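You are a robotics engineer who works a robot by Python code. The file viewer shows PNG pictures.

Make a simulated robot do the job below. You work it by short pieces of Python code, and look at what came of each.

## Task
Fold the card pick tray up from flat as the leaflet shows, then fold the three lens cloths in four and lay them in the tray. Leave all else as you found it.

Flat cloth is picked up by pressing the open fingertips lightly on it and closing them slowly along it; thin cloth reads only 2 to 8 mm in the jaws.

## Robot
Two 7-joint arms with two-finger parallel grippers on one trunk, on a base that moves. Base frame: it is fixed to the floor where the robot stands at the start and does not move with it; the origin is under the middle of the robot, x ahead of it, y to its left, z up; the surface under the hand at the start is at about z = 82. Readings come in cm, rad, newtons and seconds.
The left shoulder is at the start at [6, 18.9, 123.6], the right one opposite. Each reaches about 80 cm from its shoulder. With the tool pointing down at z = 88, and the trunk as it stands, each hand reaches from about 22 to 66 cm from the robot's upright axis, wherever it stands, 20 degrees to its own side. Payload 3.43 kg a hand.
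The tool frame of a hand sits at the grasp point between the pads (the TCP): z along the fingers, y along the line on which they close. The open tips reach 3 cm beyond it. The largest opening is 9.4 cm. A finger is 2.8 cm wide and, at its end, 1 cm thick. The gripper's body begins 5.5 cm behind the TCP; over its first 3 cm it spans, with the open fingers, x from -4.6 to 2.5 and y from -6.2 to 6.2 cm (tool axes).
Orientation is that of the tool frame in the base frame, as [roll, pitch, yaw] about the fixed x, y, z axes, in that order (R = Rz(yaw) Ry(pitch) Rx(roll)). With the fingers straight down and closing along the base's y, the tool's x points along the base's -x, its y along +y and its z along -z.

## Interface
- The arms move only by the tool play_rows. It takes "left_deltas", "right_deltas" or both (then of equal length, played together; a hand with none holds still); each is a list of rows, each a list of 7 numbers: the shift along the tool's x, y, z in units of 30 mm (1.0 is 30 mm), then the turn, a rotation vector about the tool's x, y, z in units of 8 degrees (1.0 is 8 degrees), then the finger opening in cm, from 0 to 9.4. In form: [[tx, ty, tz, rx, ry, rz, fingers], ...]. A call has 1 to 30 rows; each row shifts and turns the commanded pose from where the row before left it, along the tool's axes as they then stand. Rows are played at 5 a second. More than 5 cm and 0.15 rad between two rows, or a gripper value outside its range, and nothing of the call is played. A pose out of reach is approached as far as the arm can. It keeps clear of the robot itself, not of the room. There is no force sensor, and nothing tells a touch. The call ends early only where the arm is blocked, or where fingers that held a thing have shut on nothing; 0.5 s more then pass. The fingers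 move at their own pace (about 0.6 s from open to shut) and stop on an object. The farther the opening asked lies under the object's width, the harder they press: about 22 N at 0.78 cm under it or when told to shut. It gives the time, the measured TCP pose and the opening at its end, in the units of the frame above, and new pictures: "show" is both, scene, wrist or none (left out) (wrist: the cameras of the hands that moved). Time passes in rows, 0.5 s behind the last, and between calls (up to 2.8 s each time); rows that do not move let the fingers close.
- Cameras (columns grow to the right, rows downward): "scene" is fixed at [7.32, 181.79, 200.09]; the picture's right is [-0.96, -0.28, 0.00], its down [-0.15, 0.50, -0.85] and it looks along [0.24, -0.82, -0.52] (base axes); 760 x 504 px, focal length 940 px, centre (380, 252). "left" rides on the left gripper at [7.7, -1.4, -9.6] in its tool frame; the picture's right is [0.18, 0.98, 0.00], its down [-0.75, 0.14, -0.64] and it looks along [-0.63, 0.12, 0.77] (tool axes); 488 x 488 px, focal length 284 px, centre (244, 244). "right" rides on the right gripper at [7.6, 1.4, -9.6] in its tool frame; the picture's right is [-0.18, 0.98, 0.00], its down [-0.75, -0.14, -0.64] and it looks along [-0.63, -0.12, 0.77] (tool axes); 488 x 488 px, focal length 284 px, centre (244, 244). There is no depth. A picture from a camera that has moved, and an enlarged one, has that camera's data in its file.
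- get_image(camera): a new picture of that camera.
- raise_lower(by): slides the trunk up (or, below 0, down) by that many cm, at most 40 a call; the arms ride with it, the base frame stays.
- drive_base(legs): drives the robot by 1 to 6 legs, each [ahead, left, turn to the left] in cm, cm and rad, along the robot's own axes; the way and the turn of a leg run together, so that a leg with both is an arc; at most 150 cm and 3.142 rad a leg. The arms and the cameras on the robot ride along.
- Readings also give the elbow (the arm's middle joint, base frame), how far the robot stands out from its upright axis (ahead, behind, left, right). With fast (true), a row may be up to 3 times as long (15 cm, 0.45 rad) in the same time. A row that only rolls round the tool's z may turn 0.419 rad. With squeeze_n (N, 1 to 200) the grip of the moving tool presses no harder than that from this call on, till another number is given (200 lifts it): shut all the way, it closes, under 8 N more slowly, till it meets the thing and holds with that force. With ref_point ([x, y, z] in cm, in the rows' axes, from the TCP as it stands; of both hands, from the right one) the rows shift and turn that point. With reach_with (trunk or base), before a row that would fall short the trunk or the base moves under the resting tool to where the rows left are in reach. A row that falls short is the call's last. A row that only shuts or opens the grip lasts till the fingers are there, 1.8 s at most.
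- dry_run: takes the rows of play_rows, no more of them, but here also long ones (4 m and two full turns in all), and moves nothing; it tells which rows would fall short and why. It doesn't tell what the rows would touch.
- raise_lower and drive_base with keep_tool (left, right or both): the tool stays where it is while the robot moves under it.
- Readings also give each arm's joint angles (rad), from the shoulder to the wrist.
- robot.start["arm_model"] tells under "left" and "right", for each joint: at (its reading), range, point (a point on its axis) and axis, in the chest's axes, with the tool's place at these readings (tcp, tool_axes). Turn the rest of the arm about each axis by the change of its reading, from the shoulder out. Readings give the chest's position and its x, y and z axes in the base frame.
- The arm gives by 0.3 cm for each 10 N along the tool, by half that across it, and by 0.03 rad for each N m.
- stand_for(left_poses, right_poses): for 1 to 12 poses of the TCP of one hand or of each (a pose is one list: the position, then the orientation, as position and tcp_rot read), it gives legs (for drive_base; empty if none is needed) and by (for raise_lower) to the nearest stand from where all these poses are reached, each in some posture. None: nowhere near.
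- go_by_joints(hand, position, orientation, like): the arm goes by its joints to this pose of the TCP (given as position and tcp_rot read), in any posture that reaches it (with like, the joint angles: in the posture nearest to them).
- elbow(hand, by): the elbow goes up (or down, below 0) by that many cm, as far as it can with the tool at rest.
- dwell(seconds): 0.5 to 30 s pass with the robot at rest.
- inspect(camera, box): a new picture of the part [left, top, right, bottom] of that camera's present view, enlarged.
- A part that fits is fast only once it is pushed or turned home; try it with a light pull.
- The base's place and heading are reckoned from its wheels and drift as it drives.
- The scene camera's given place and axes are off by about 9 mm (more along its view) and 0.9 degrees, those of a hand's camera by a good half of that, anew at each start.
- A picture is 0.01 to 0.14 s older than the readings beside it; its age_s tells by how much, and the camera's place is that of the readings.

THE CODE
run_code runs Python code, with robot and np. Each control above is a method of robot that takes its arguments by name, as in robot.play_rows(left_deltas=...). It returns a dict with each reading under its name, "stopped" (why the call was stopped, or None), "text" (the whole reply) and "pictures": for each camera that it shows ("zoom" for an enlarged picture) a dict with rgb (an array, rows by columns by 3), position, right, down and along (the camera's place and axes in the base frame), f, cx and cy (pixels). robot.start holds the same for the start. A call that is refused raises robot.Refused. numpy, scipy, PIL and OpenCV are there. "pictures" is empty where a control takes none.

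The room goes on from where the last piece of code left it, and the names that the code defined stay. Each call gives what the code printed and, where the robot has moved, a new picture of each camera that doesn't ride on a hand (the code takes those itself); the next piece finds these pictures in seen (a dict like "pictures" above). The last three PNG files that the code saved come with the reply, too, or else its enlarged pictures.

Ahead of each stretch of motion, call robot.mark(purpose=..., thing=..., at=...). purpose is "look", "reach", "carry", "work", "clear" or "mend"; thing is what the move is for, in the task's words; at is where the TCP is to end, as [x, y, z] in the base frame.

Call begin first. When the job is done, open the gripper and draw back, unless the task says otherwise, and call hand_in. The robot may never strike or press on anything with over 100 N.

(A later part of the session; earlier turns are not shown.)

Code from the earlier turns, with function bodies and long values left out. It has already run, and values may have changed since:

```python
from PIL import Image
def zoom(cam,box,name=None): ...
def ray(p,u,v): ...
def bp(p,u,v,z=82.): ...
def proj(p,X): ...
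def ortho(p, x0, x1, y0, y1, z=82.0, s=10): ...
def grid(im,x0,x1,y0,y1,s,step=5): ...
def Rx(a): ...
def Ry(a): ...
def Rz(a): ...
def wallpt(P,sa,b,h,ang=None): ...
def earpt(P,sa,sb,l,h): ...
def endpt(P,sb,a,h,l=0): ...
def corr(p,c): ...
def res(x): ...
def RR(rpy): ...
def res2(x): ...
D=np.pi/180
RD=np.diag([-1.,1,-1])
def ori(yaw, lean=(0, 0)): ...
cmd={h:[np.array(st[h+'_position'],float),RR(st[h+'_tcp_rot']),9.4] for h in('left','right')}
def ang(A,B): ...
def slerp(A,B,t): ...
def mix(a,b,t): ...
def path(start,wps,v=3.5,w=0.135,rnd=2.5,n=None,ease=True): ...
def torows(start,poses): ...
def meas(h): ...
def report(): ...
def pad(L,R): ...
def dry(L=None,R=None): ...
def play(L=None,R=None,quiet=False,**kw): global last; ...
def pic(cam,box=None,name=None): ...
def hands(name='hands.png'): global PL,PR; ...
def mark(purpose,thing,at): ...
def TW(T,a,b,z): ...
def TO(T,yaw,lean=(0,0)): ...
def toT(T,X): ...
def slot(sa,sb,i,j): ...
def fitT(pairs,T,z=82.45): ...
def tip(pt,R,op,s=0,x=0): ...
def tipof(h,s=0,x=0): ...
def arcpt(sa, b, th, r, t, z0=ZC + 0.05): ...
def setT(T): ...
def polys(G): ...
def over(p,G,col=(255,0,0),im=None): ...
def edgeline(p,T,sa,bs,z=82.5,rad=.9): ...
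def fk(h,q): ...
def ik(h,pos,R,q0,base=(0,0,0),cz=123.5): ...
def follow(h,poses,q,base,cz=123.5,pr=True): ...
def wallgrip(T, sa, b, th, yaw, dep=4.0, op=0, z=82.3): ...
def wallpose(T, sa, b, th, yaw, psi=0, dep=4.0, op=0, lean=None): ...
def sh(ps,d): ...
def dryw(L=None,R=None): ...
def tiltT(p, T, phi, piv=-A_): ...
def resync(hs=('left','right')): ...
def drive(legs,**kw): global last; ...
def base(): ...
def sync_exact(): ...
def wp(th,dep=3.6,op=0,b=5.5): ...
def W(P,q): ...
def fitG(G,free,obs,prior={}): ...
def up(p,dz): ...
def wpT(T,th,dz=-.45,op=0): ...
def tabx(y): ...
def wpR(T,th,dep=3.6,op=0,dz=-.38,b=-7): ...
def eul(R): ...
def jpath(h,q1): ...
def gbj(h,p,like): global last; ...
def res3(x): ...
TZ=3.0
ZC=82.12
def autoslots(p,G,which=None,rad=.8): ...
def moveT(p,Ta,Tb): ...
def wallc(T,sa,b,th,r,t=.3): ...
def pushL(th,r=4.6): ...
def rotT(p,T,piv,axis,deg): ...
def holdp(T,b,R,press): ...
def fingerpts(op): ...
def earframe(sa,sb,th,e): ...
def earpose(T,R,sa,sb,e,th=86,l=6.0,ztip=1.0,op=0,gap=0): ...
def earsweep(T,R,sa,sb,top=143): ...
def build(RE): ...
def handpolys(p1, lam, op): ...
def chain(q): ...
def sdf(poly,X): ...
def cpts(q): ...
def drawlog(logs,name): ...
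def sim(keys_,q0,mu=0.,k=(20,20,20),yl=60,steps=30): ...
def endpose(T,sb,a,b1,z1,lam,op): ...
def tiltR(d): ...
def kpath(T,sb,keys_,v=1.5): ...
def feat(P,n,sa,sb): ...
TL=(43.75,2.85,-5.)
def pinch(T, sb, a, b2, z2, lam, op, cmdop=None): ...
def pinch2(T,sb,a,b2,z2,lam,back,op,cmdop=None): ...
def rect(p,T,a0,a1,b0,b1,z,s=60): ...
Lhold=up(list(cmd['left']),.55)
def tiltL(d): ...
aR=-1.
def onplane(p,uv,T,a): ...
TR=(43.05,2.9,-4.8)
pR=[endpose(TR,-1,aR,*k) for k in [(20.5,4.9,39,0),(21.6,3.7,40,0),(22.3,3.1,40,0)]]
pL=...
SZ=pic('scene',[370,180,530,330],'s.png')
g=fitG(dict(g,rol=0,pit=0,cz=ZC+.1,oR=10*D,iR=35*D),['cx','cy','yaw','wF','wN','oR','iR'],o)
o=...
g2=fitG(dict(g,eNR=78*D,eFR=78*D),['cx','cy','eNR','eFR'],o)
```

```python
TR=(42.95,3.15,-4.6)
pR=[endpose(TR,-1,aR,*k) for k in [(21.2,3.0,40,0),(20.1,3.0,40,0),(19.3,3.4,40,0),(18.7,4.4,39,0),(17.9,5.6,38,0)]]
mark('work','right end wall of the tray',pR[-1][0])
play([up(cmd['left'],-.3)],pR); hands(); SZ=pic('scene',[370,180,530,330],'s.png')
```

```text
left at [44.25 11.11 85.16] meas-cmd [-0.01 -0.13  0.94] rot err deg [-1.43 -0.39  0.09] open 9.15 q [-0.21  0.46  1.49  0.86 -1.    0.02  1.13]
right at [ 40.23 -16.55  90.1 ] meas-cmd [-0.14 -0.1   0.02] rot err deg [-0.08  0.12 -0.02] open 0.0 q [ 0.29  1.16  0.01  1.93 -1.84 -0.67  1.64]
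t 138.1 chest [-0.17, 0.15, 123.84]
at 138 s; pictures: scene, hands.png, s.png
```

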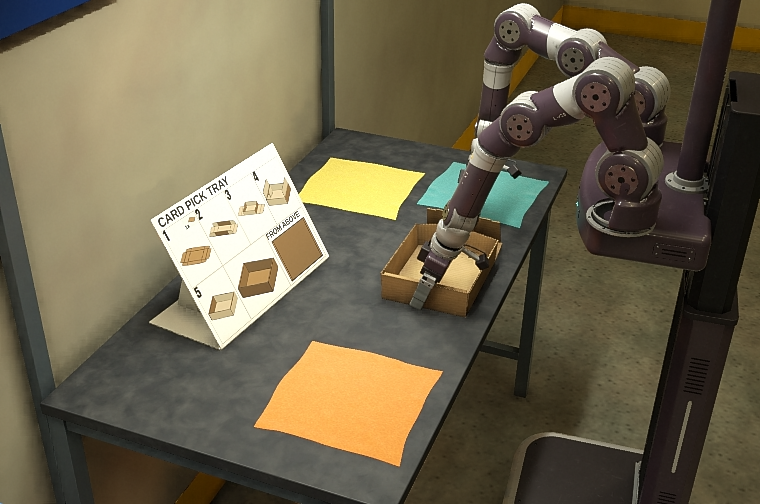

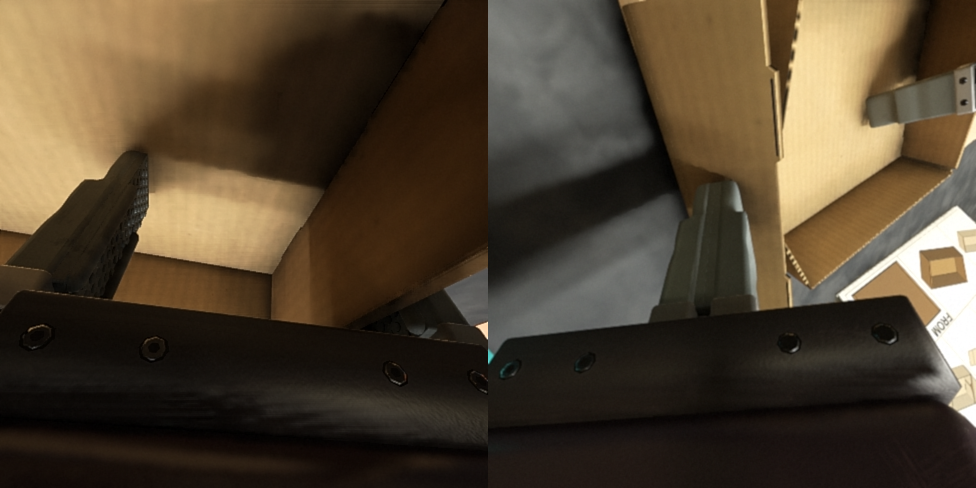

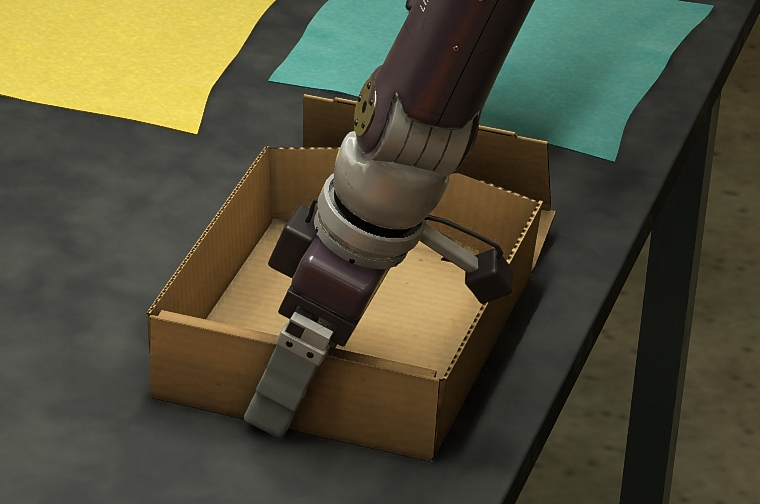

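```python
o=[(SZ,'bc',1,1,(152,398)),(SZ,'bc',-1,1,(432,459)),(SZ,'wc',1,-1,(268,147)),(SZ,'wc',-1,-1,(541,202)),(SZ,'ic',-1,-1,(548,143)),(SZ,'ic',1,-1,(303,96)),(SZ,'s01',-1,-1,(442,258)),(SZ,'oc',-1,-1,(555,211)),(SZ,'wc',1,1,(151,313)),(SZ,'wc',-1,1,(445,378))]
g=fitG(dict(g,oR=20*D,iR=75*D),['cx','cy','yaw','wF','wN','oR','iR'],o)
print(toT(TR,tipof('right',1))-[0,0,ZC])
Z=pic('scene',[440,195,520,270]); Image.fromarray(over(Z,dict(g,eNR=80*D))).save('s.png'); Image.fromarray(over(PR,dict(g,cy=g['cy']+.4,eNR=80*D,eFR=80*D))).save('h.png')
```

```text
{'cx': '42.89+-0.03', 'cy': '2.84+-0.05', 'yaw': '-4.53+-0.10', 'wF': '88.31+-0.56', 'wN': '88.48+-0.54', 'oR': '13.91+-0.91', 'iR': '91.46+-0.67'} rms 1.20
[ -1.14 -18.01   5.61]
at 138 s; pictures: s.png, h.png
```

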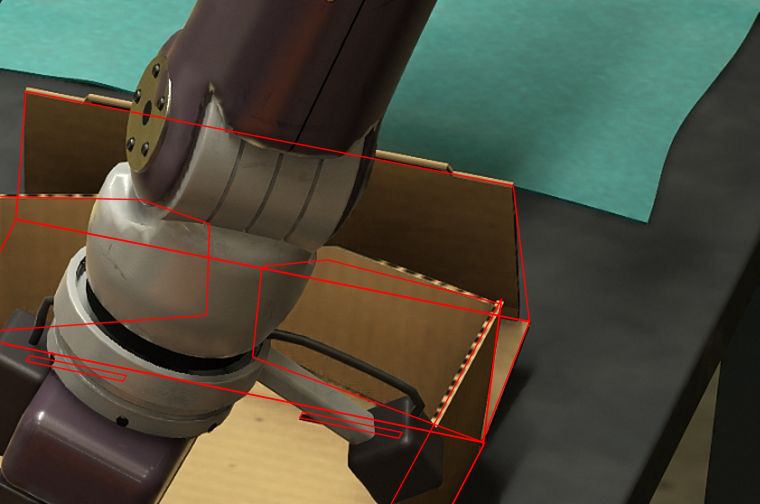

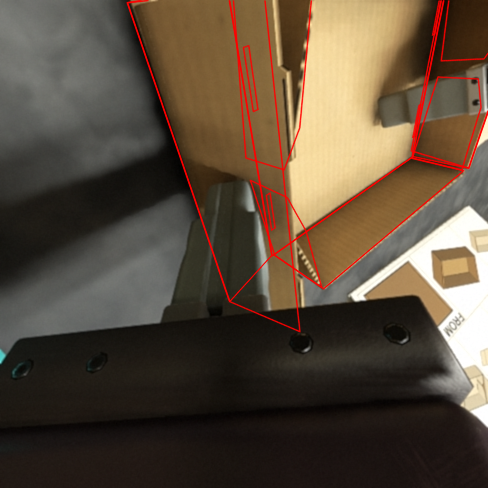

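```python
T=(42.88,2.85,-4.55); TL=(42.9,3.2,-4.55); G=dict(g)
def hook(T,a,bp_,zp,lam,back,op,cmdop=None):
    # left hand, by the pad tip of its +b finger
    R=Rz(T[2]*D)@Rx(-lam*D)@Ry(-back*D)@RD
    return [TW(T,a,bp_,ZC+zp)-R@[0,op/2,TZ],R,op if cmdop is None else cmdop]
pR=[endpose(TR,-1,aR,*k) for k in [(19.2,4.2,40,0),(20.8,3.0,43,0),(22.4,1.9,47,0),(23.5,1.3,50,0),(24,1.1,52,0)]]
c=list(cmd['left'])
pL=[c]*4+[up(c,.7),up(c,1.4),up(c,2.3)]
hov=hook(TL,.6,-7.5,6.8,14,18,9.3)
pL+=path(pL[-1],[(c[0]+[0,0,8.6],),hov],rnd=1.5,ease=False)
mark('mend','right ears of the tray',hook(TL,.6,-7.5,.3,14,18,5.3)[0])
t=dryw(pL+[hook(TL,.6,-7.5,0,14,18,9.3),hook(TL,.6,-7.5,0,14,18,5.3),hook(TL,.6,-7.5,0,30,9,7),hook(TL,.6,-7.5,.3,48,0,8.3),hook(TL,.6,-7.5,.3,48,0,0)],pR+[pR[-1]]*(len(pL)-3)+[endpose(TR,-1,aR,19.4,6.4,38,0)]); print(t)
if 'every row' in t:
    play(pL,pR); hands(); SZ=pic('scene',[370,180,530,330],'s.png')
```

```text
every row is in reach
left at [41.64 -8.08 92.9 ] meas-cmd [-0.04 -0.02  0.09] rot err deg [-0.01 -0.26 -0.04] open 9.23 q [-0.63  0.51  0.95  1.32 -0.64 -0.05  1.24]
right at [ 39.81 -23.11  85.08] meas-cmd [-0.03 -0.06  0.01] rot err deg [ 0.  -0.   0.1] open 0.0 q [ 0.56  1.46 -0.04  1.6  -2.12 -0.96  1.69]
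t 142.2 chest [0.05, 0.08, 123.84]
at 142 s; pictures: scene, hands.png, s.png
```

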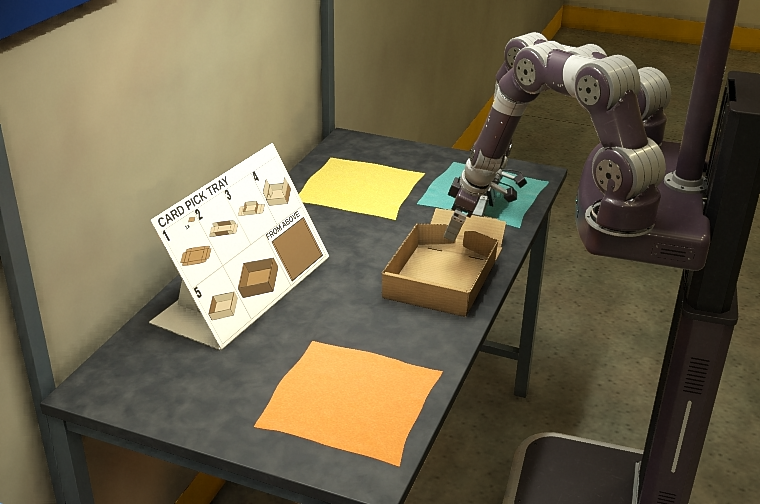

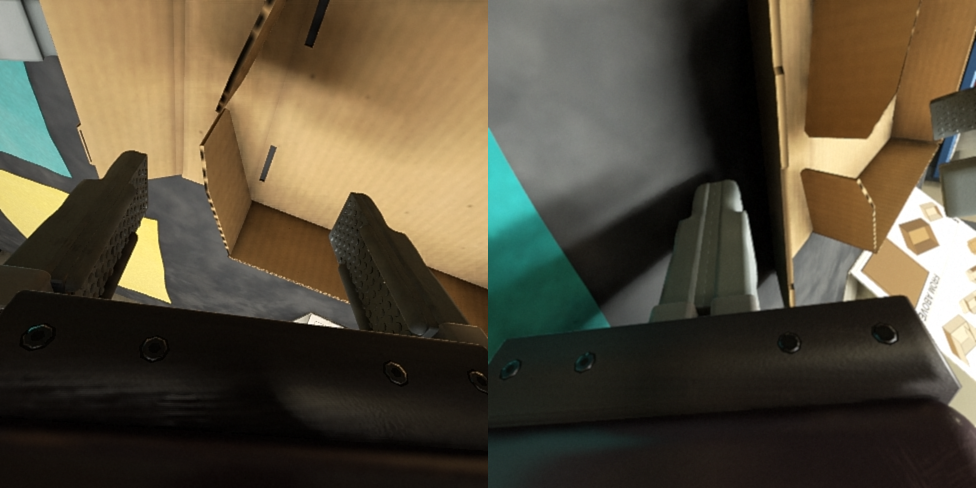

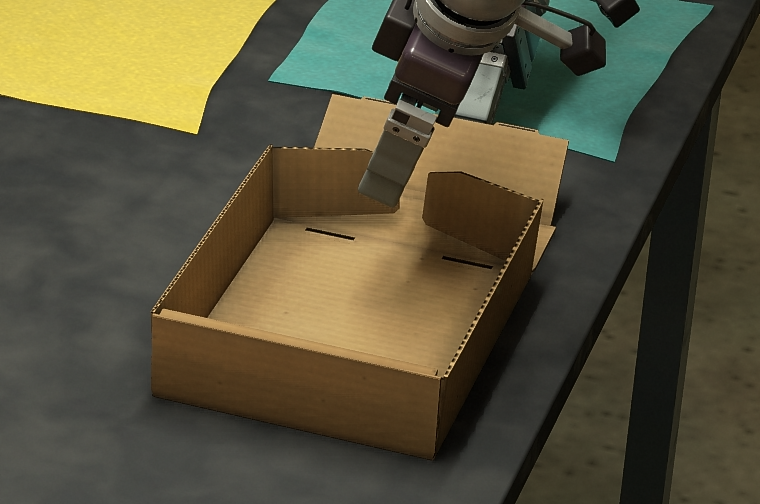

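```python
o=[(SZ,'bc',1,1,(152,396)),(SZ,'bc',-1,1,(433,457)),(SZ,'wc',1,-1,(272,147)),(SZ,'wc',-1,-1,(540,200)),(SZ,'ic',-1,-1,(568,141)),(SZ,'ic',1,-1,(331,95)),(SZ,'s01',-1,-1,(443,256)),(SZ,'s11',-1,-1,(492,266)),(SZ,'s11',1,-1,(307,228)),(SZ,'s01',1,-1,(355,237)),(SZ,'oc',-1,-1,(556,228)),(SZ,'e2',-1,-1,(427,174)),(SZ,'e3',-1,-1,(423,219)),(SZ,'e1',-1,-1,(461,173)),(SZ,'e3',1,-1,(399,208))]
g=fitG(dict(g,oR=4*D,iR=35*D,eNR=74*D,eFR=67*D),['cx','cy','yaw','rol','cz','oR','iR','eNR','eFR'],o,{'cz':(82.15,.03)})
o=[(PL,'s01',-1,-1,(305,45)),(PL,'s00',-1,-1,(313,47)),(PL,'s01',1,-1,(271,145)),(PL,'s00',1,-1,(277,147)),(PL,'s10',1,-1,(265,182)),(PL,'wc',1,-1,(231,255)),(PL,'e2',1,-1,(204,146)),(PL,'e3',1,-1,(224,111)),(PL,'e2',-1,-1,(220,111))]
g2=fitG(g,['cx','cy','eNR','eFR'],o); TL=(g2['cx'],g2['cy'],g['yaw']/D)
for sa in(-1,1): print([toT(TL,W(g2,feat(g2,n,sa,-1)))-[0,0,ZC] for n in('e2','e3')])
Image.fromarray(over(PL,g2)).save('h.png')
```

```text
{'cx': '42.91+-0.03', 'cy': '2.44+-0.07', 'yaw': '-4.64+-0.10', 'rol': '0.20+-0.15', 'cz': '82.14+-0.03', 'oR': '-0.57+-0.76', 'iR': '44.51+-2.48', 'eNR': '73.57+-0.49', 'eFR': '67.50+-0.97'} rms 1.51
{'cx': '42.99+-0.02', 'cy': '2.95+-0.03', 'eNR': '73.81+-0.34', 'eFR': '68.36+-0.35'} rms 1.25
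[array([ -1.18, -14.65,   4.49]), array([ -1.08, -14.64,   0.7 ])]
[array([  1.48, -15.47,   4.5 ]), array([  1.37, -15.46,   0.71])]
at 142 s; pictures: h.png
```

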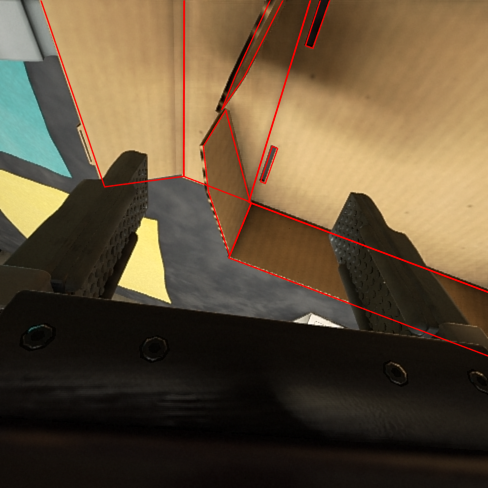

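```python
report()
print(TL,TR)
import inspect as _i
p=pic('scene',[370,180,530,330],'s.png')
hands('h.png')
```

```text
left at [41.64 -8.08 92.9 ] meas-cmd [-0.04 -0.02  0.09] rot err deg [-0.01 -0.26 -0.04] open 9.23 q [-0.63  0.51  0.95  1.32 -0.64 -0.05  1.24]
right at [ 39.81 -23.11  85.08] meas-cmd [-0.03 -0.06  0.01] rot err deg [ 0.  -0.   0.1] open 0.0 q [ 0.56  1.46 -0.04  1.6  -2.12 -0.96  1.69]
t 142.2 chest [0.05, 0.08, 123.84]
(np.float64(42.98503868939116), np.float64(2.9539656498440072), np.float64(-4.644836176117341)) (42.95, 3.15, -4.6)
at 142 s; pictures: s.png, h.png
```

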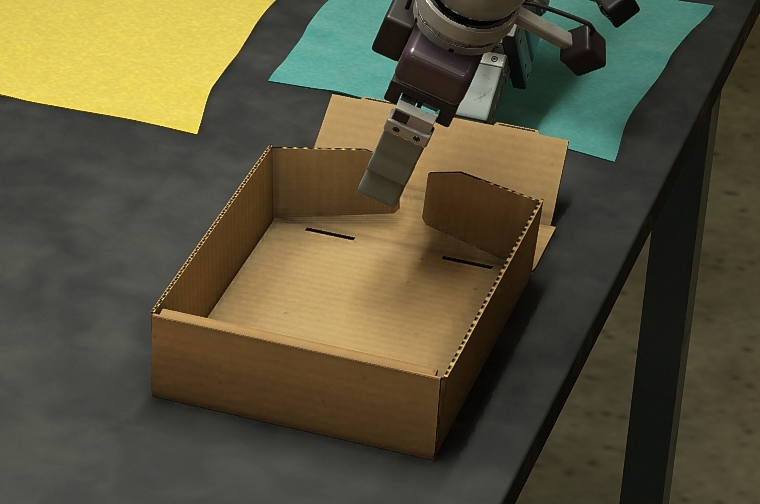

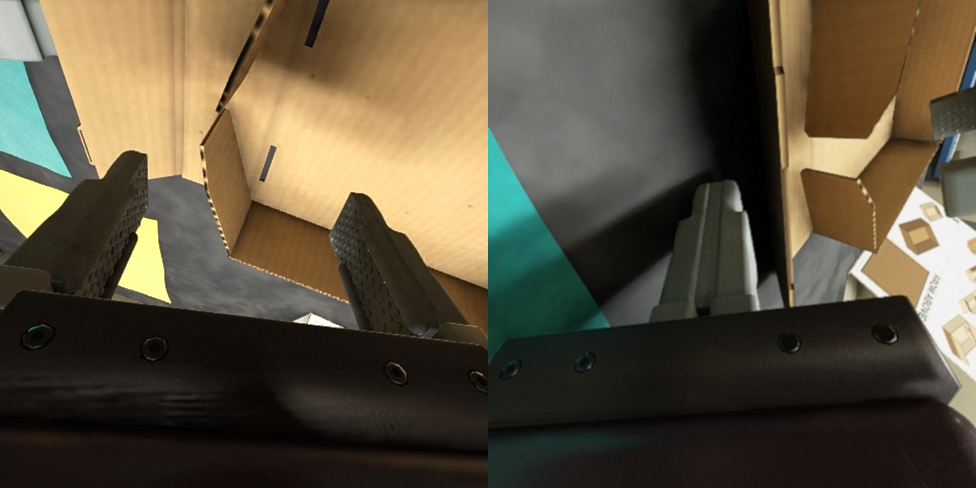

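```python
def tips(p,T):
    pos,R,op=p
    out=[]
    for s in (1,-1):
        for x in (0,):
            P=pos+R@np.array([x,s*op/2,3.0])
            out.append(np.round(toT(T,P),2))
    return out
TL=(42.99,2.95,-4.64); TR=(42.95,2.8,-4.6)
for k in [(.6,-7.5,6.8,14,18,9.3),(.6,-7.5,-.3,14,18,9.3),(.6,-7.5,-.3,14,18,5.25),(.6,-7.5,0,30,9,7),(.6,-7.5,.3,48,0,8.3)]:
    p=hook(TL,*k); print(k,np.round(p[0],2),tips(p,TL), 'zaxis',np.round(p[1][:,2],2))
print(tips(cmd['left'],TL)); print(tips(cmd['right'],TR))
print(toT(TL,np.array([42,3,82.12])))
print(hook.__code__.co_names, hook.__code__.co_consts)
```

```text
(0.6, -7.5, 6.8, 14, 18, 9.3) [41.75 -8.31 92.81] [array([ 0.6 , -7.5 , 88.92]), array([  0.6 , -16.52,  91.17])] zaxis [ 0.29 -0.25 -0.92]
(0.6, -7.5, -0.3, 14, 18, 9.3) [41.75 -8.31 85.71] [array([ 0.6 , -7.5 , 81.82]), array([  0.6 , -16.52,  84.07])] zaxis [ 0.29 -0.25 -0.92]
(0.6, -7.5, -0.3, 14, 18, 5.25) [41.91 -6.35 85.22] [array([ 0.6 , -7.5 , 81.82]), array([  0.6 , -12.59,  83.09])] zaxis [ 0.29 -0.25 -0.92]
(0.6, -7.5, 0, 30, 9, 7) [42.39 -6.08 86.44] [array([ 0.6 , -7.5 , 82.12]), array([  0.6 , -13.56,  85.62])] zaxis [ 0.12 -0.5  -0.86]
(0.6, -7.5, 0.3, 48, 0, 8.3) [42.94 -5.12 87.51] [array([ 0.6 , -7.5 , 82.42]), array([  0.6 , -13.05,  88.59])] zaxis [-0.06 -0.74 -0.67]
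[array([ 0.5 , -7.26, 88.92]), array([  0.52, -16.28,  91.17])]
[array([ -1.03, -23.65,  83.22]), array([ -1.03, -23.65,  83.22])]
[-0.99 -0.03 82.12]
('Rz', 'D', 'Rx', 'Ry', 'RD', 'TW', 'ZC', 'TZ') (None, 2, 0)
at 142 s; pictures: none, as the robot has not moved
```

```python
p1=hook(TL,.7,-7.5,2.5,14,18,9.3); p2=hook(TL,.7,-7.5,-.2,14,18,9.3)
Lp=path(cmd['left'],[p1,p2],v=2.0,rnd=.5)
print(len(Lp),dryw(Lp))
mark('work','right ears of the tray',p2[0])
play(Lp)
p=pic('scene',[370,180,530,330],'s.png')
hands('h.png')
```

```text
5 every row is in reach
left at [41.8  -8.38 86.34] meas-cmd [-0.05 -0.06  0.53] rot err deg [ 0.48 -0.37  0.04] open 9.15 q [-0.64  0.66  1.15  0.98 -0.56 -0.04  1.16]
right at [ 39.7  -23.1   85.11] meas-cmd [-0.14 -0.05  0.04] rot err deg [-0.01 -0.11  0.1 ] open 0.0 q [ 0.56  1.47 -0.04  1.6  -2.12 -0.96  1.69]
t 143.6 chest [-0.11, 0.1, 123.85]
at 144 s; pictures: scene, s.png, h.png
```

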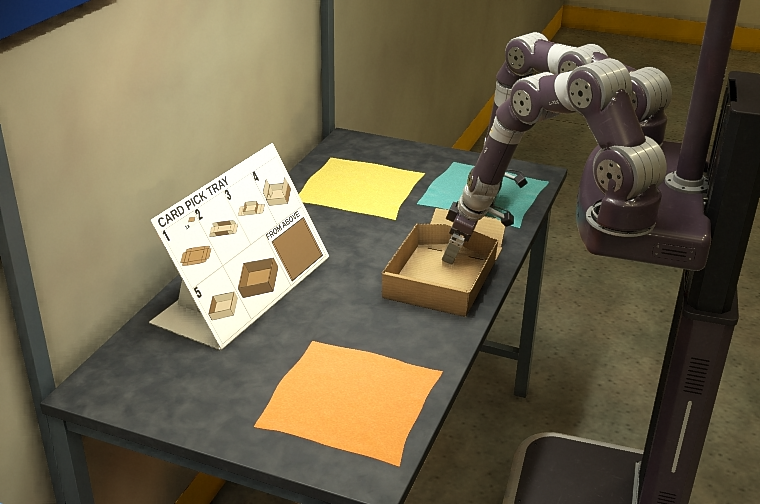

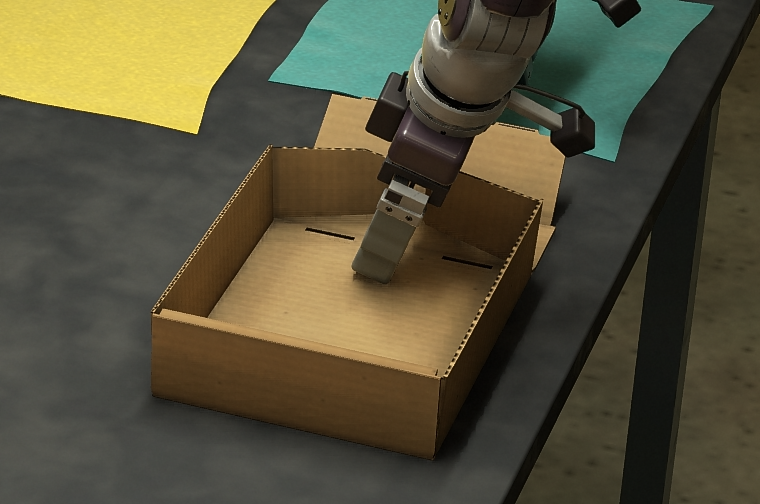

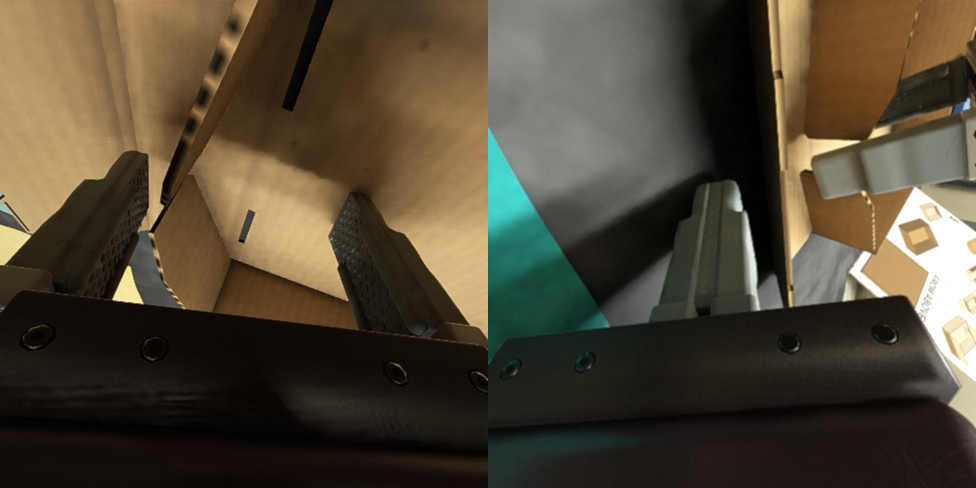

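```python
Lp=[hook(TL,.7,-7.5,-.2,14,18,op) for op in np.linspace(9.3,5.25,9)[1:]]
print(dryw(Lp))
mark('work','right ears of the tray',Lp[-1][0])
play(Lp)
p=pic('scene',[370,180,530,330],'s.png')
hands('h.png')
```

```text
every row is in reach
left at [42.02 -6.69 85.92] meas-cmd [ 0.01 -0.33  0.6 ] rot err deg [-0.01 -0.26 -0.24] open 5.14 q [-0.59  0.66  1.14  1.02 -0.58 -0.09  1.14]
right at [ 39.77 -23.17  85.09] meas-cmd [-0.07 -0.12  0.02] rot err deg [ 0.  -0.   0.1] open 0.0 q [ 0.56  1.47 -0.04  1.6  -2.12 -0.96  1.69]
t 145.4 chest [-0.06, 0.02, 123.84]
at 145 s; pictures: scene, s.png, h.png
```

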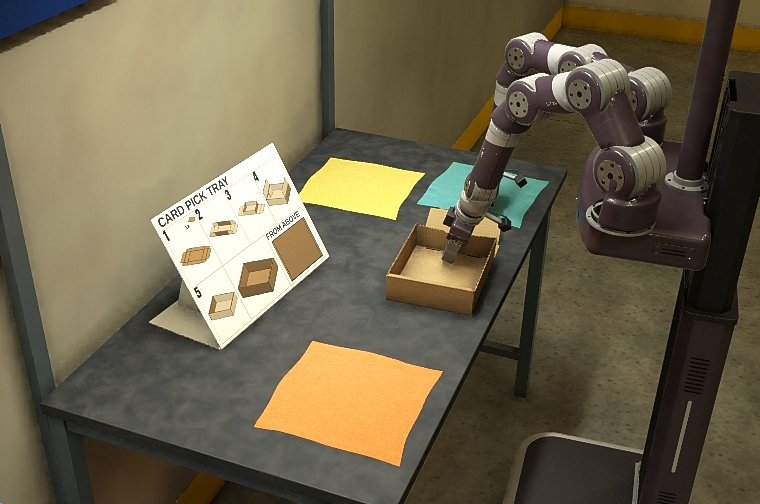

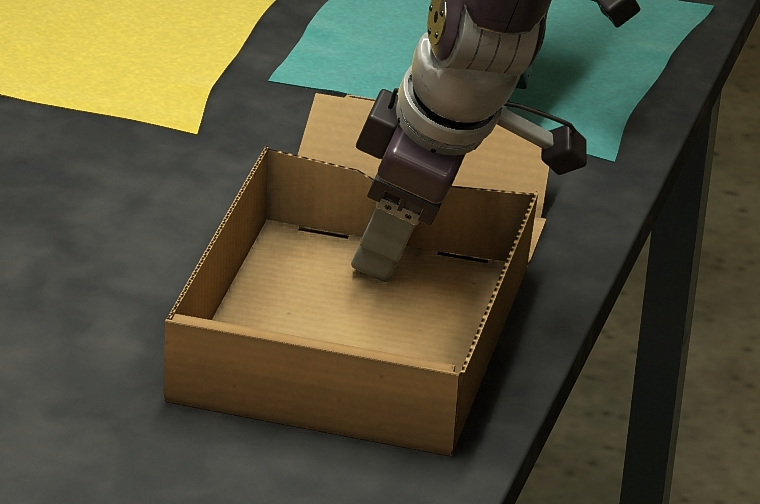

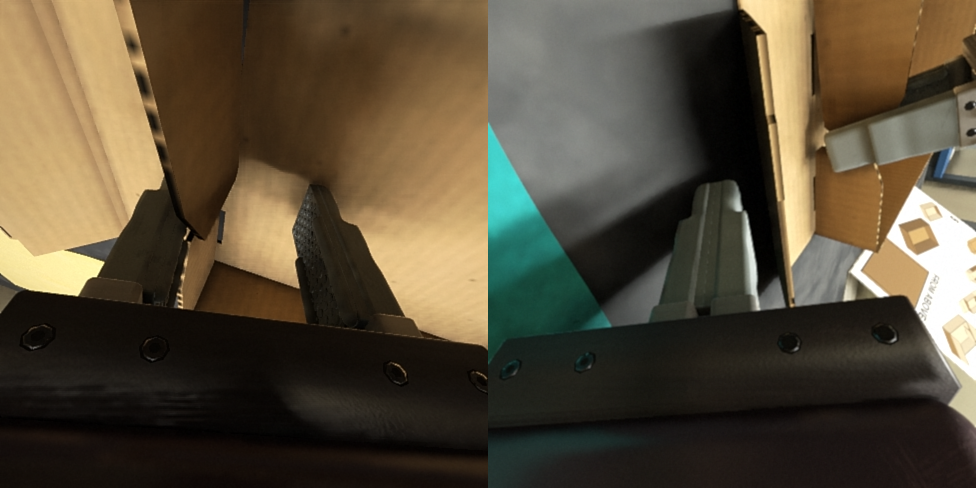

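```python
print(g)
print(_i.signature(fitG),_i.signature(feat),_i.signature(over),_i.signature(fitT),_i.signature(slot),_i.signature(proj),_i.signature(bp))
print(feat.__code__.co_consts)
ps=pic('scene',[390,205,510,325],'s.png')
print(ps['rgb'].shape)
```

```text
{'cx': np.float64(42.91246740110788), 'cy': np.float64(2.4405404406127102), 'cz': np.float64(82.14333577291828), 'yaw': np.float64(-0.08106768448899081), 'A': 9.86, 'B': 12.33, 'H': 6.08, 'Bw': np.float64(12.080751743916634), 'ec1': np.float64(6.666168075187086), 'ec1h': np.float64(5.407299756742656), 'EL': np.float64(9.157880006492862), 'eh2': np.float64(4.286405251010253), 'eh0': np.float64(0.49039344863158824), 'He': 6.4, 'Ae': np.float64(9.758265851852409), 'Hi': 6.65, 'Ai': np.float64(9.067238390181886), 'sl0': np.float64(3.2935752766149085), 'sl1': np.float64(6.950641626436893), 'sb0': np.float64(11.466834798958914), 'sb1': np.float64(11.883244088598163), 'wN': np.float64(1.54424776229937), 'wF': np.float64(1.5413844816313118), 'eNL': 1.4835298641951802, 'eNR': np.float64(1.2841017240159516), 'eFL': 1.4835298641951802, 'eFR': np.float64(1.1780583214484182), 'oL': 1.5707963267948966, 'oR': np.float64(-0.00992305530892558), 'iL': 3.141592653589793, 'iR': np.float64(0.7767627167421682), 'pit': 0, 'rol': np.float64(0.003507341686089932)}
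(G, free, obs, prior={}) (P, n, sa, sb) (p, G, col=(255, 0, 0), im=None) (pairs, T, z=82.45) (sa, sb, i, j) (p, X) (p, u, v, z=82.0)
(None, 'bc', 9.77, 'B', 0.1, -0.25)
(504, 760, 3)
at 145 s; pictures: s.png
```

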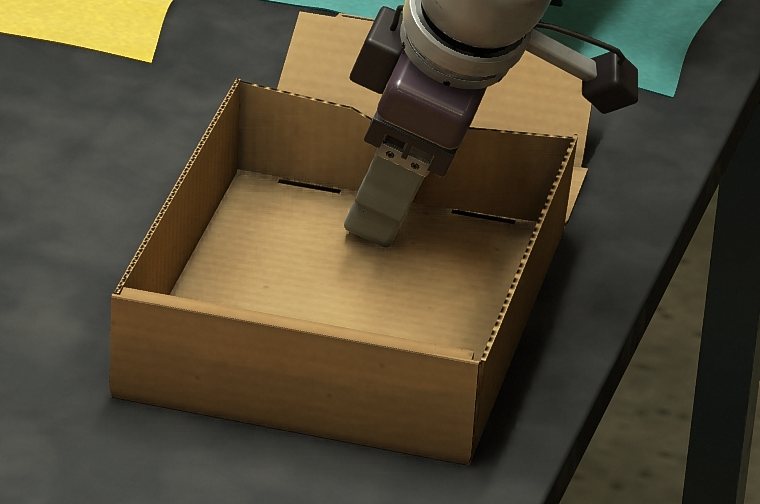

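```python
from scipy.optimize import least_squares
def fitpose(pairs,T0):
    # pairs: (pic,(a,b,z above floor),(u,v))
    def res(x):
        r=[]
        for p,(a,b,z),(u,v) in pairs:
            c,s=np.cos(np.radians(x[2])),np.sin(np.radians(x[2]))
            X=np.array([x[0]+c*a-s*b,x[1]+s*a+c*b,ZC+z])
            uv=np.array(proj(p,X)).ravel()[:2]
            r+=list(uv-np.array([u,v]))
        return np.array(r)
    o=least_squares(res,np.array(T0,float))
    print(np.round(o.x,2),np.round(res(o.x),1))
    return tuple(float(v) for v in o.x)
pairs=[(ps,(6.95,-11.68,0),(279,182)),(ps,(3.3,-11.68,0),(340,191)),(ps,(-3.3,-11.68,0),(452,211)),(ps,(-6.95,-11.68,0),(515,221)),
 (ps,(9.77,12.43,-.25),(110,398)),(ps,(-9.77,12.43,-.25),(470,464)),(ps,(9.87,-12.08,6.0),(238,80)),(ps,(-9.87,-12.08,6.0),(576,136))]
TS=fitpose(pairs,(42.9,2.4,-4.6))
print(tips(cmd['left'],TS),tips(cmd['right'],TS))
print(np.round(meas('left')[0],2))
```

```text
[42.6   2.3  -1.21] [ 0.4 -1.5  0.6  0.2  0.5 -0.3  0.1  0.6  0.2 -0.4  0.3  2.1 -1.6 -1.  -0.5 -0.1]
[array([ 0.62, -6.87, 81.92]), array([  0.32, -11.95,  83.19])] [array([ -2.09, -23.04,  83.22]), array([ -2.09, -23.04,  83.22])]
[42.02 -6.69 85.92]
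at 145 s; pictures: none, as the robot has not moved
```

```python
TL=(42.68,2.8,-1.2); TR=(42.64,2.66,-1.2)
keys=[(-1.7,22.4,1.9,47,0),(-1.3,21.2,3.0,40,0),(-1,20.3,4.6,39,0),(-.8,19.4,6.4,38,0)]
wps=[endpose(TR,-1,*k) for k in keys]
Rp=path(cmd['right'],wps,v=1.2,rnd=.3)
print(len(Rp),dryw(None,Rp))
mark('work','right end flap of the tray',wps[-1][0])
play(None,Rp)
ps=pic('scene',[390,185,510,325],'s.png')
hands('h.png')
```

```text
8 every row is in reach
left at [42.04 -6.52 85.88] meas-cmd [ 0.03 -0.16  0.56] rot err deg [ 0.37 -0.14 -0.12] open 5.18 q [-0.59  0.66  1.14  1.02 -0.58 -0.08  1.14]
right at [ 41.33 -18.7   90.82] meas-cmd [-0.07 -0.13 -0.06] rot err deg [ 0.19 -0.    0.02] open 0.0 q [ 0.34  1.17 -0.02  1.86 -2.03 -0.71  1.75]
t 147.4 chest [-0.05, 0.06, 123.84]
at 147 s; pictures: scene, s.png, h.png
```

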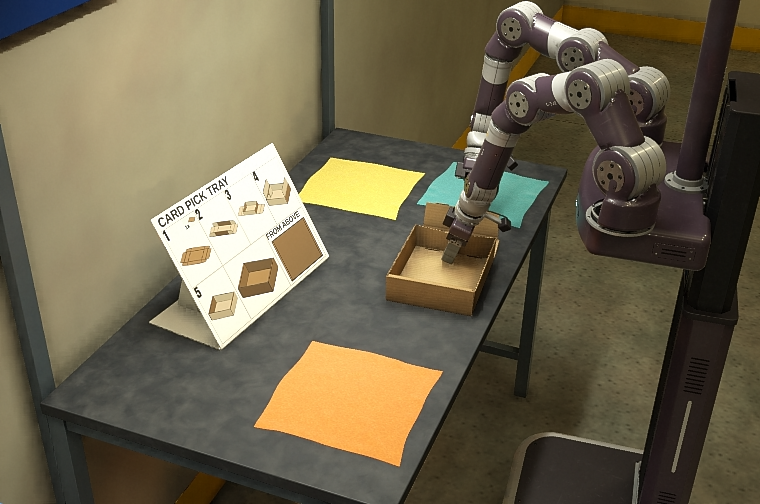

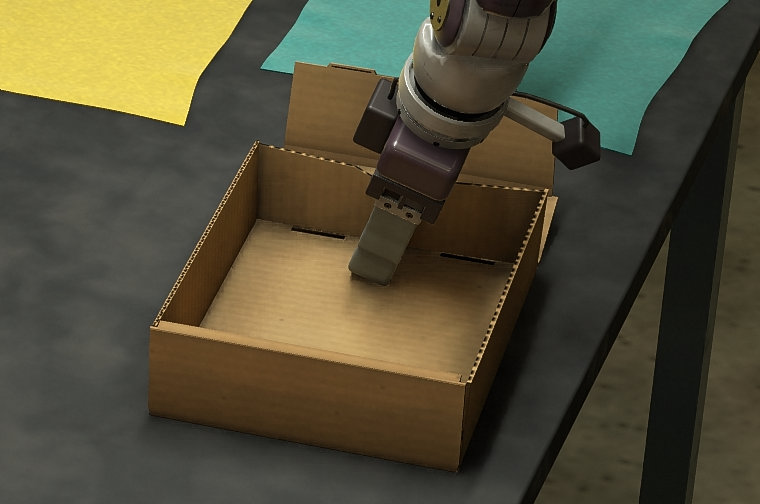

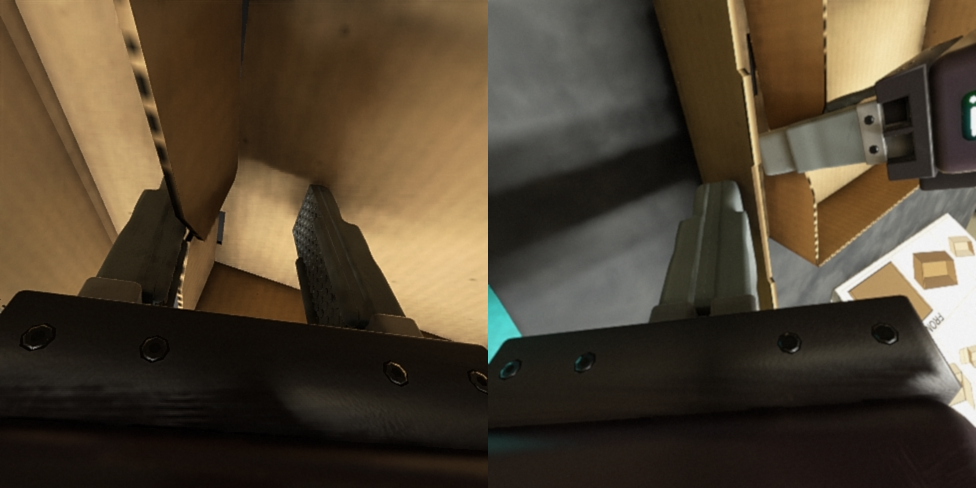

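```python
def inplane(p,u,v,T,a):
    # intersect ray with plane a=const in tray frame -> (b,z)
    X0=np.array(bp(p,u,v,ZC)); X1=np.array(bp(p,u,v,ZC+10))
    if len(X0)==2: X0=np.r_[X0,ZC]; X1=np.r_[X1,ZC+10]
    A0=np.array(toT(T,X0));A1=np.array(toT(T,X1))
    t=(a-A0[0])/(A1[0]-A0[0]); P=A0+t*(A1-A0)
    return np.round([P[1],P[2]-ZC],2)
pairs=[(ps,(6.95,-11.68,0),(291,229)),(ps,(3.3,-11.68,0),(345,237)),(ps,(-3.3,-11.68,0),(441,255)),(ps,(-6.95,-11.68,0),(495,263)),
 (ps,(9.77,12.43,-.25),(149,414)),(ps,(-9.77,12.43,-.25),(457,471)),(ps,(9.87,-12.08,6.0),(256,143)),(ps,(-9.87,-12.08,6.0),(548,190))]
TS=fitpose(pairs,TS)
print('outer near corner',inplane(ps,557,197,TS,-9.76))
print('inner far top',inplane(ps,296,62,TS,9.07),'inner far base',inplane(ps,285,142,TS,9.07))
G2=dict(g); G2.update(cx=TS[0],cy=TS[1],yaw=np.radians(TS[2]),eNR=1.57,eFR=1.57,oR=np.radians(30),iR=np.radians(78))
im=over(ps,G2)
try: im.save('o.png')
except Exception as e:
    from PIL import Image; Image.fromarray(np.array(im)).save('o.png')
```

```text
[42.6   2.49 -1.04] [ 1.6 -0.8  0.1  0.3  0.2 -1.1 -0.1  0.1 -0.6  0.9  0.6  2.1 -0.3 -1.8 -1.4 -0.4]
outer near corner [-17.72   2.24]
inner far top [-19.13   8.53] inner far base [-17.04   3.39]
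at 147 s; pictures: o.png
```

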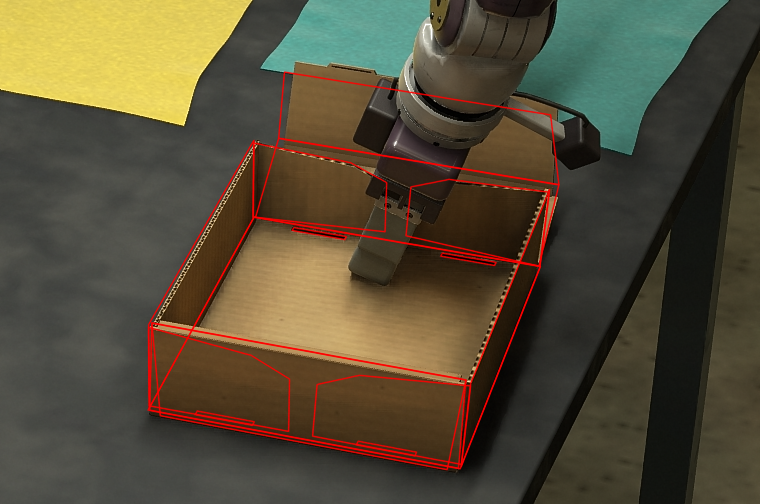

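```python
TL=(42.68,2.99,-1.05); TR=(42.64,2.85,-1.05)
keys=[(-.6,18.3,7.5,36,0),(-.5,17.1,8.3,34,0)]
wps=[endpose(TR,-1,*k) for k in keys]
Rp=path(cmd['right'],wps,v=1.0,rnd=.3)
print(len(Rp),dryw(None,Rp))
mark('work','right end flap of the tray',wps[-1][0])
play(None,Rp)
ps=pic('scene',[390,185,510,325],'s.png')
hands('h.png')
```

```text
5 every row is in reach
left at [42.04 -6.51 85.88] meas-cmd [ 0.03 -0.15  0.56] rot err deg [ 0.37 -0.14 -0.12] open 5.18 q [-0.59  0.66  1.14  1.02 -0.58 -0.08  1.14]
right at [ 41.74 -16.07  92.91] meas-cmd [-0.06 -0.15  0.  ] rot err deg [ 0.12 -0.   -0.02] open 0.0 q [ 0.24  1.07 -0.01  1.94 -1.98 -0.64  1.8 ]
t 148.7 chest [-0.07, 0.1, 123.84]
at 149 s; pictures: scene, s.png, h.png
```

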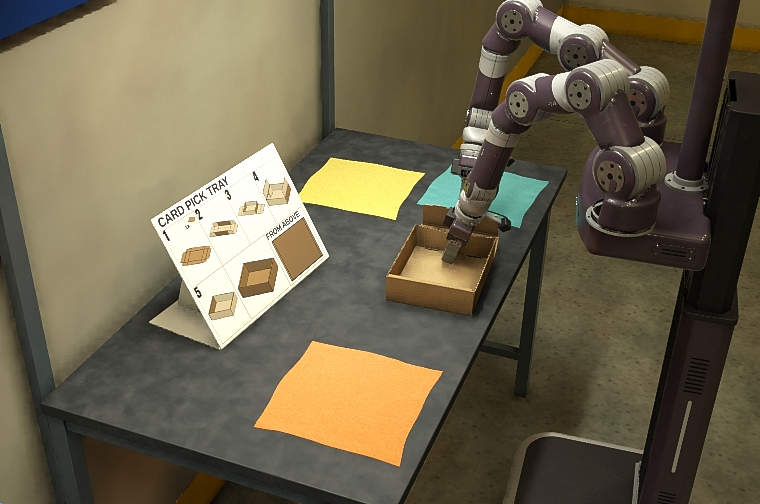

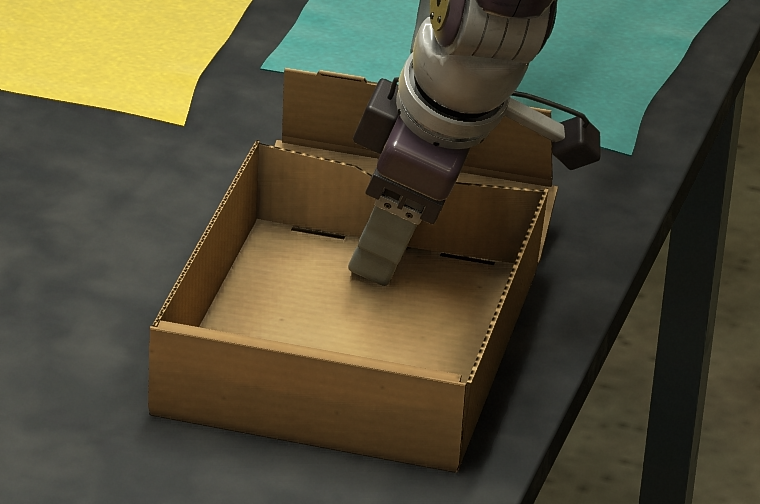

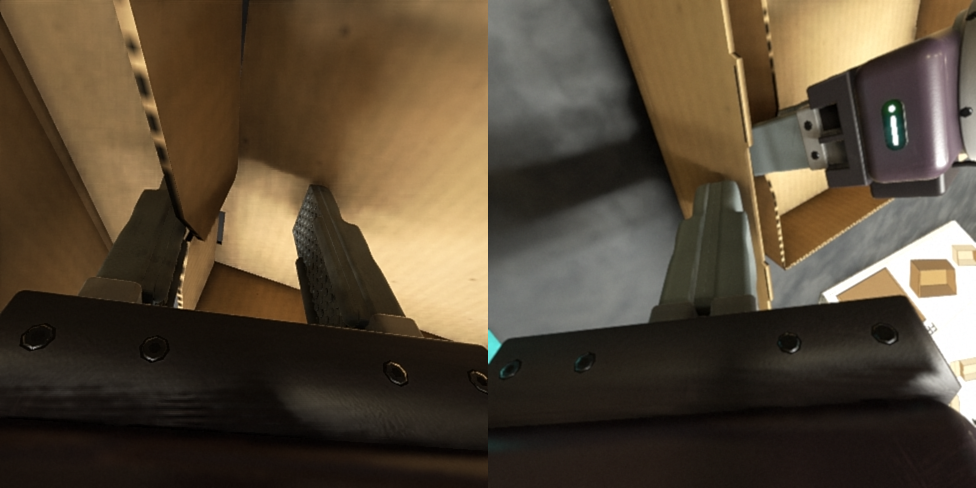

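```python
def tp(p,T,a,b,z):
    c,s=np.cos(np.radians(T[2])),np.sin(np.radians(T[2]))
    return np.array(proj(p,np.array([T[0]+c*a-s*b,T[1]+s*a+c*b,ZC+z]))).ravel()[:2]
def flapfit(p,T,obs):
    # obs: list of (which,a,(u,v)); which 'o' outer top corner, 'i' inner free corner
    def res(x):
        r=[]
        th,ph=np.radians(x[:2])
        O=np.array([12.33+6.3*np.cos(th),6.3*np.sin(th)-.1])
        S=O+.66*np.array([np.cos((th+ph)/2),np.sin((th+ph)/2)])
        I=S+6.11*np.array([np.cos(ph),np.sin(ph)])
        for w,a,uv in obs:
            Q=O if w=='o' else I
            r+=list(tp(p,T,a,-Q[0],Q[1])-np.array(uv))
        return np.array(r)
    o=least_squares(res,[40,100.]); print(np.round(o.x,1),np.round(res(o.x),1)); return o.x
flapfit(ps,TS,[('o',-9.76,(557,187)),('o',9.76,(277,141)),('i',9.07,(285,69))])
for k in [(.7,-7.5,-.2,14,18,5.25),(.7,-7.5,0,30,9,6.2),(.7,-7.5,0,30,9,7),(.7,-7.5,.1,40,4,7.3),(.7,-7.5,.3,48,0,8.3),(.7,-7.5,.3,48,0,0)]:
    p=hook((42.99,2.95,-4.64),*k); print(k,np.round(p[0],2),tips(p,TL))
```

```text
[ 29.3 106.9] [ 1.  -0.   0.8 -0.5  0.6  0.2]
(0.7, -7.5, -0.2, 14, 18, 5.25) [42.01 -6.36 85.32] [array([ 0.54, -7.56, 81.92]), array([  0.22, -12.65,  83.19])]
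(0.7, -7.5, 0, 30, 9, 6.2) [42.52 -5.74 86.24] [array([ 0.54, -7.56, 82.12]), array([  0.2 , -12.92,  85.22])]
(0.7, -7.5, 0, 30, 9, 7) [42.49 -6.09 86.44] [array([ 0.54, -7.56, 82.12]), array([  0.16, -13.61,  85.62])]
(0.7, -7.5, 0.1, 40, 4, 7.3) [42.8  -5.43 86.86] [array([ 0.54, -7.56, 82.22]), array([  0.19, -13.14,  86.91])]
(0.7, -7.5, 0.3, 48, 0, 8.3) [43.04 -5.13 87.51] [array([ 0.54, -7.56, 82.42]), array([  0.19, -13.11,  88.59])]
(0.7, -7.5, 0.3, 48, 0, 0) [43.26 -2.36 84.43] [array([ 0.54, -7.56, 82.42]), array([ 0.54, -7.56, 82.42])]
at 149 s; pictures: none, as the robot has not moved
```

```python
pz=pic('left',[120,120,300,300],'z.png')
pr=pic('right',[200,60,380,240],'z2.png')
for nm,(u,v,z) in dict(top=(203,238,4.3),bot=(238,170,.49)).items():
    X=np.array(bp(PL,u,v,ZC+z)); X=np.r_[X[:2],ZC+z]; print(nm,np.round(toT(TL,X),2))
m=meas('left'); print(tips([m[0],m[1],5.18],TL))
```

```text
top [ -0.24 -11.25  86.42]
bot [ -0.69 -11.04  82.61]
[array([ 0.59, -7.73, 82.5 ]), array([  0.26, -12.75,  83.72])]
at 149 s; pictures: z.png, z2.png
```

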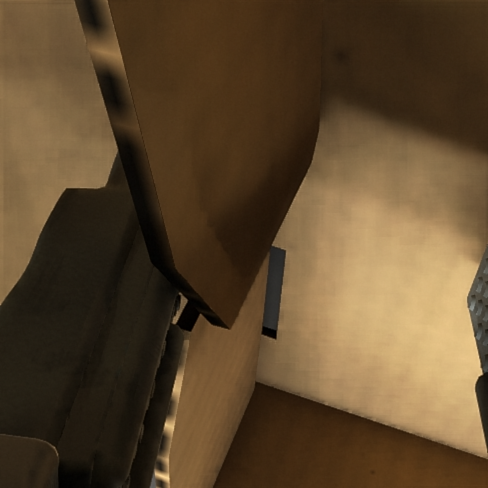

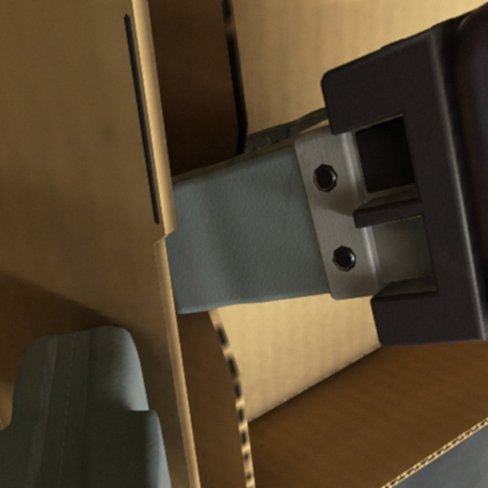

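```python
def flapgeo(th,ph):
    th,ph=np.radians([th,ph])
    u=np.array([np.cos(th),np.sin(th)]); no=np.array([np.sin(th),-np.cos(th)])
    H=np.array([12.33,-.1]); O=H+6.3*u
    S=O+.66*np.array([np.cos((th+ph)/2),np.sin((th+ph)/2)])
    w=np.array([np.cos(ph),np.sin(ph)]); ni=np.array([np.sin(ph),-np.cos(ph)])
    return H,O,S,u,no,w,ni
def rkey(th,ph,lam,d,gap=0):
    H,O,S,u,no,w,ni=flapgeo(th,ph)
    l=np.radians(lam); yd=np.array([np.cos(l),-np.sin(l)]); fd=np.array([np.sin(l),np.cos(l)])
    C=S+.15*ni+d*w
    # inner pad tip: either corner of the end face touches
    P=C if (-yd)@ni>=0 else C+yd*1.0
    # smallest opening that keeps outer pad outside the outer wall
    pts=[H+.15*no+t*u for t in np.linspace(0,6.45,130)]
    c=[((q-P)@yd,(q-P)@fd) for q in pts if (q-P)@fd>0]
    op=max(x for x,_ in c) if c else None
    E=S+6.11*w
    print(f'th{th} ph{ph} lam{lam}: P',np.round(P,2),'op',None if op is None else round(op,2),'depth',round(float((O+.15*no-P)@fd),2),'edge',np.round(E,2), 'outer tip',None if op is None else np.round(P+yd*op,2))
    return P,op
for k in [(29,107,34,5.5),(33,125,50,5.3),(34,135,55,4.5),(34,143,55,4.4),(40,146,55,4.2),(48,149,52,4.2),(58,154,47,4.2),(68,160,42,4.0),(76,170,36,3.8),(80,182,28,3.6),(82,215,20,3.5),(84,245,11,3.7)]: rkey(*k)
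TH=(42.99,2.95,-4.64)
for k in [(.7,-7.35,0,30,14,5.9),(.7,-7.2,.1,40,6,7.2),(.7,-7.05,.2,48,0,8.3),(.7,-7.05,.2,48,0,0)]:
    p=hook(TH,*k); print(k,np.round(p[0],2),tips(p,TL))
Lp=path(cmd['left'],[hook(TH,*k) for k in [(.7,-7.35,0,30,14,5.9),(.7,-7.2,.1,40,6,7.2),(.7,-7.05,.2,48,0,8.3)]],v=1,rnd=.1)
Rp=path(cmd['right'],[endpose(TR,-1,-.5,*k) for k in [(15.46,7.64,50,5.5),(14.15,6.85,55,6.0),(12.9,7.6,52,4.9),(10.5,8,42,5),(8.8,6.6,28,5.2)]],v=1,rnd=.1)
print(len(Lp),len(Rp)); print(dryw(Lp)); print(dryw(None,Rp))
```

```text
th29 ph107 lam34: P [17.45  8.31] op None depth -4.29 edge [16.3   9.41] outer tip None
th33 ph125 lam50: P [15.47  7.64] op None depth -1.14 edge [14.24  8.98] outer tip None
th34 ph135 lam55: P [14.54  7.37] op 5.11 depth 0.2 edge [13.3  8.4] outer tip [17.47  3.18]
th34 ph143 lam55: P [14.15  6.85] op 4.91 depth 0.82 edge [12.69  7.76] outer tip [16.97  2.83]
th40 ph146 lam55: P [13.72  7.08] op 4.77 depth 1.03 edge [12.06  8.03] outer tip [16.46  3.17]
th48 ph149 lam52: P [12.93  7.53] op 4.88 depth 1.07 edge [11.21  8.38] outer tip [15.93  3.68]
th58 ph154 lam47: P [11.78  7.85] op 4.99 depth 1.1 edge [9.99 8.56] outer tip [15.18  4.2 ]
th68 ph160 lam42: P [10.71  7.85] op 4.92 depth 1.14 edge [8.68 8.43] outer tip [14.37  4.56]
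th76 ph170 lam36: P [9.78 7.37] op 4.78 depth 1.35 edge [7.48 7.63] outer tip [13.65  4.56]
th80 ph182 lam28: P [9.39 6.63] op 4.43 depth 1.48 edge [6.88 6.39] outer tip [13.3   4.55]
th82 ph215 lam20: P [9.69 4.6 ] op 3.49 depth 2.68 edge [7.64 2.98] outer tip [12.97  3.41]
th84 ph245 lam11: P [10.65  3.05] op 2.15 depth 3.52 edge [9.77 0.8 ] outer tip [12.77  2.64]
(0.7, -7.35, 0, 30, 14, 5.9) [42.28 -5.47 86.12] [array([ 0.55, -7.41, 82.12]), array([  0.23, -12.51,  85.07])]
(0.7, -7.2, 0.1, 40, 6, 7.2) [42.72 -5.09 86.82] [array([ 0.56, -7.26, 82.22]), array([  0.21, -12.77,  86.85])]
(0.7, -7.05, 0.2, 48, 0, 8.3) [43.07 -4.68 87.41] [array([ 0.57, -7.11, 82.32]), array([  0.22, -12.66,  88.49])]
(0.7, -7.05, 0.2, 48, 0, 0) [43.3  -1.91 84.33] [array([ 0.57, -7.11, 82.32]), array([ 0.57, -7.11, 82.32])]
7 13
every row is in reach
every row is in reach
at 149 s; pictures: scene
```

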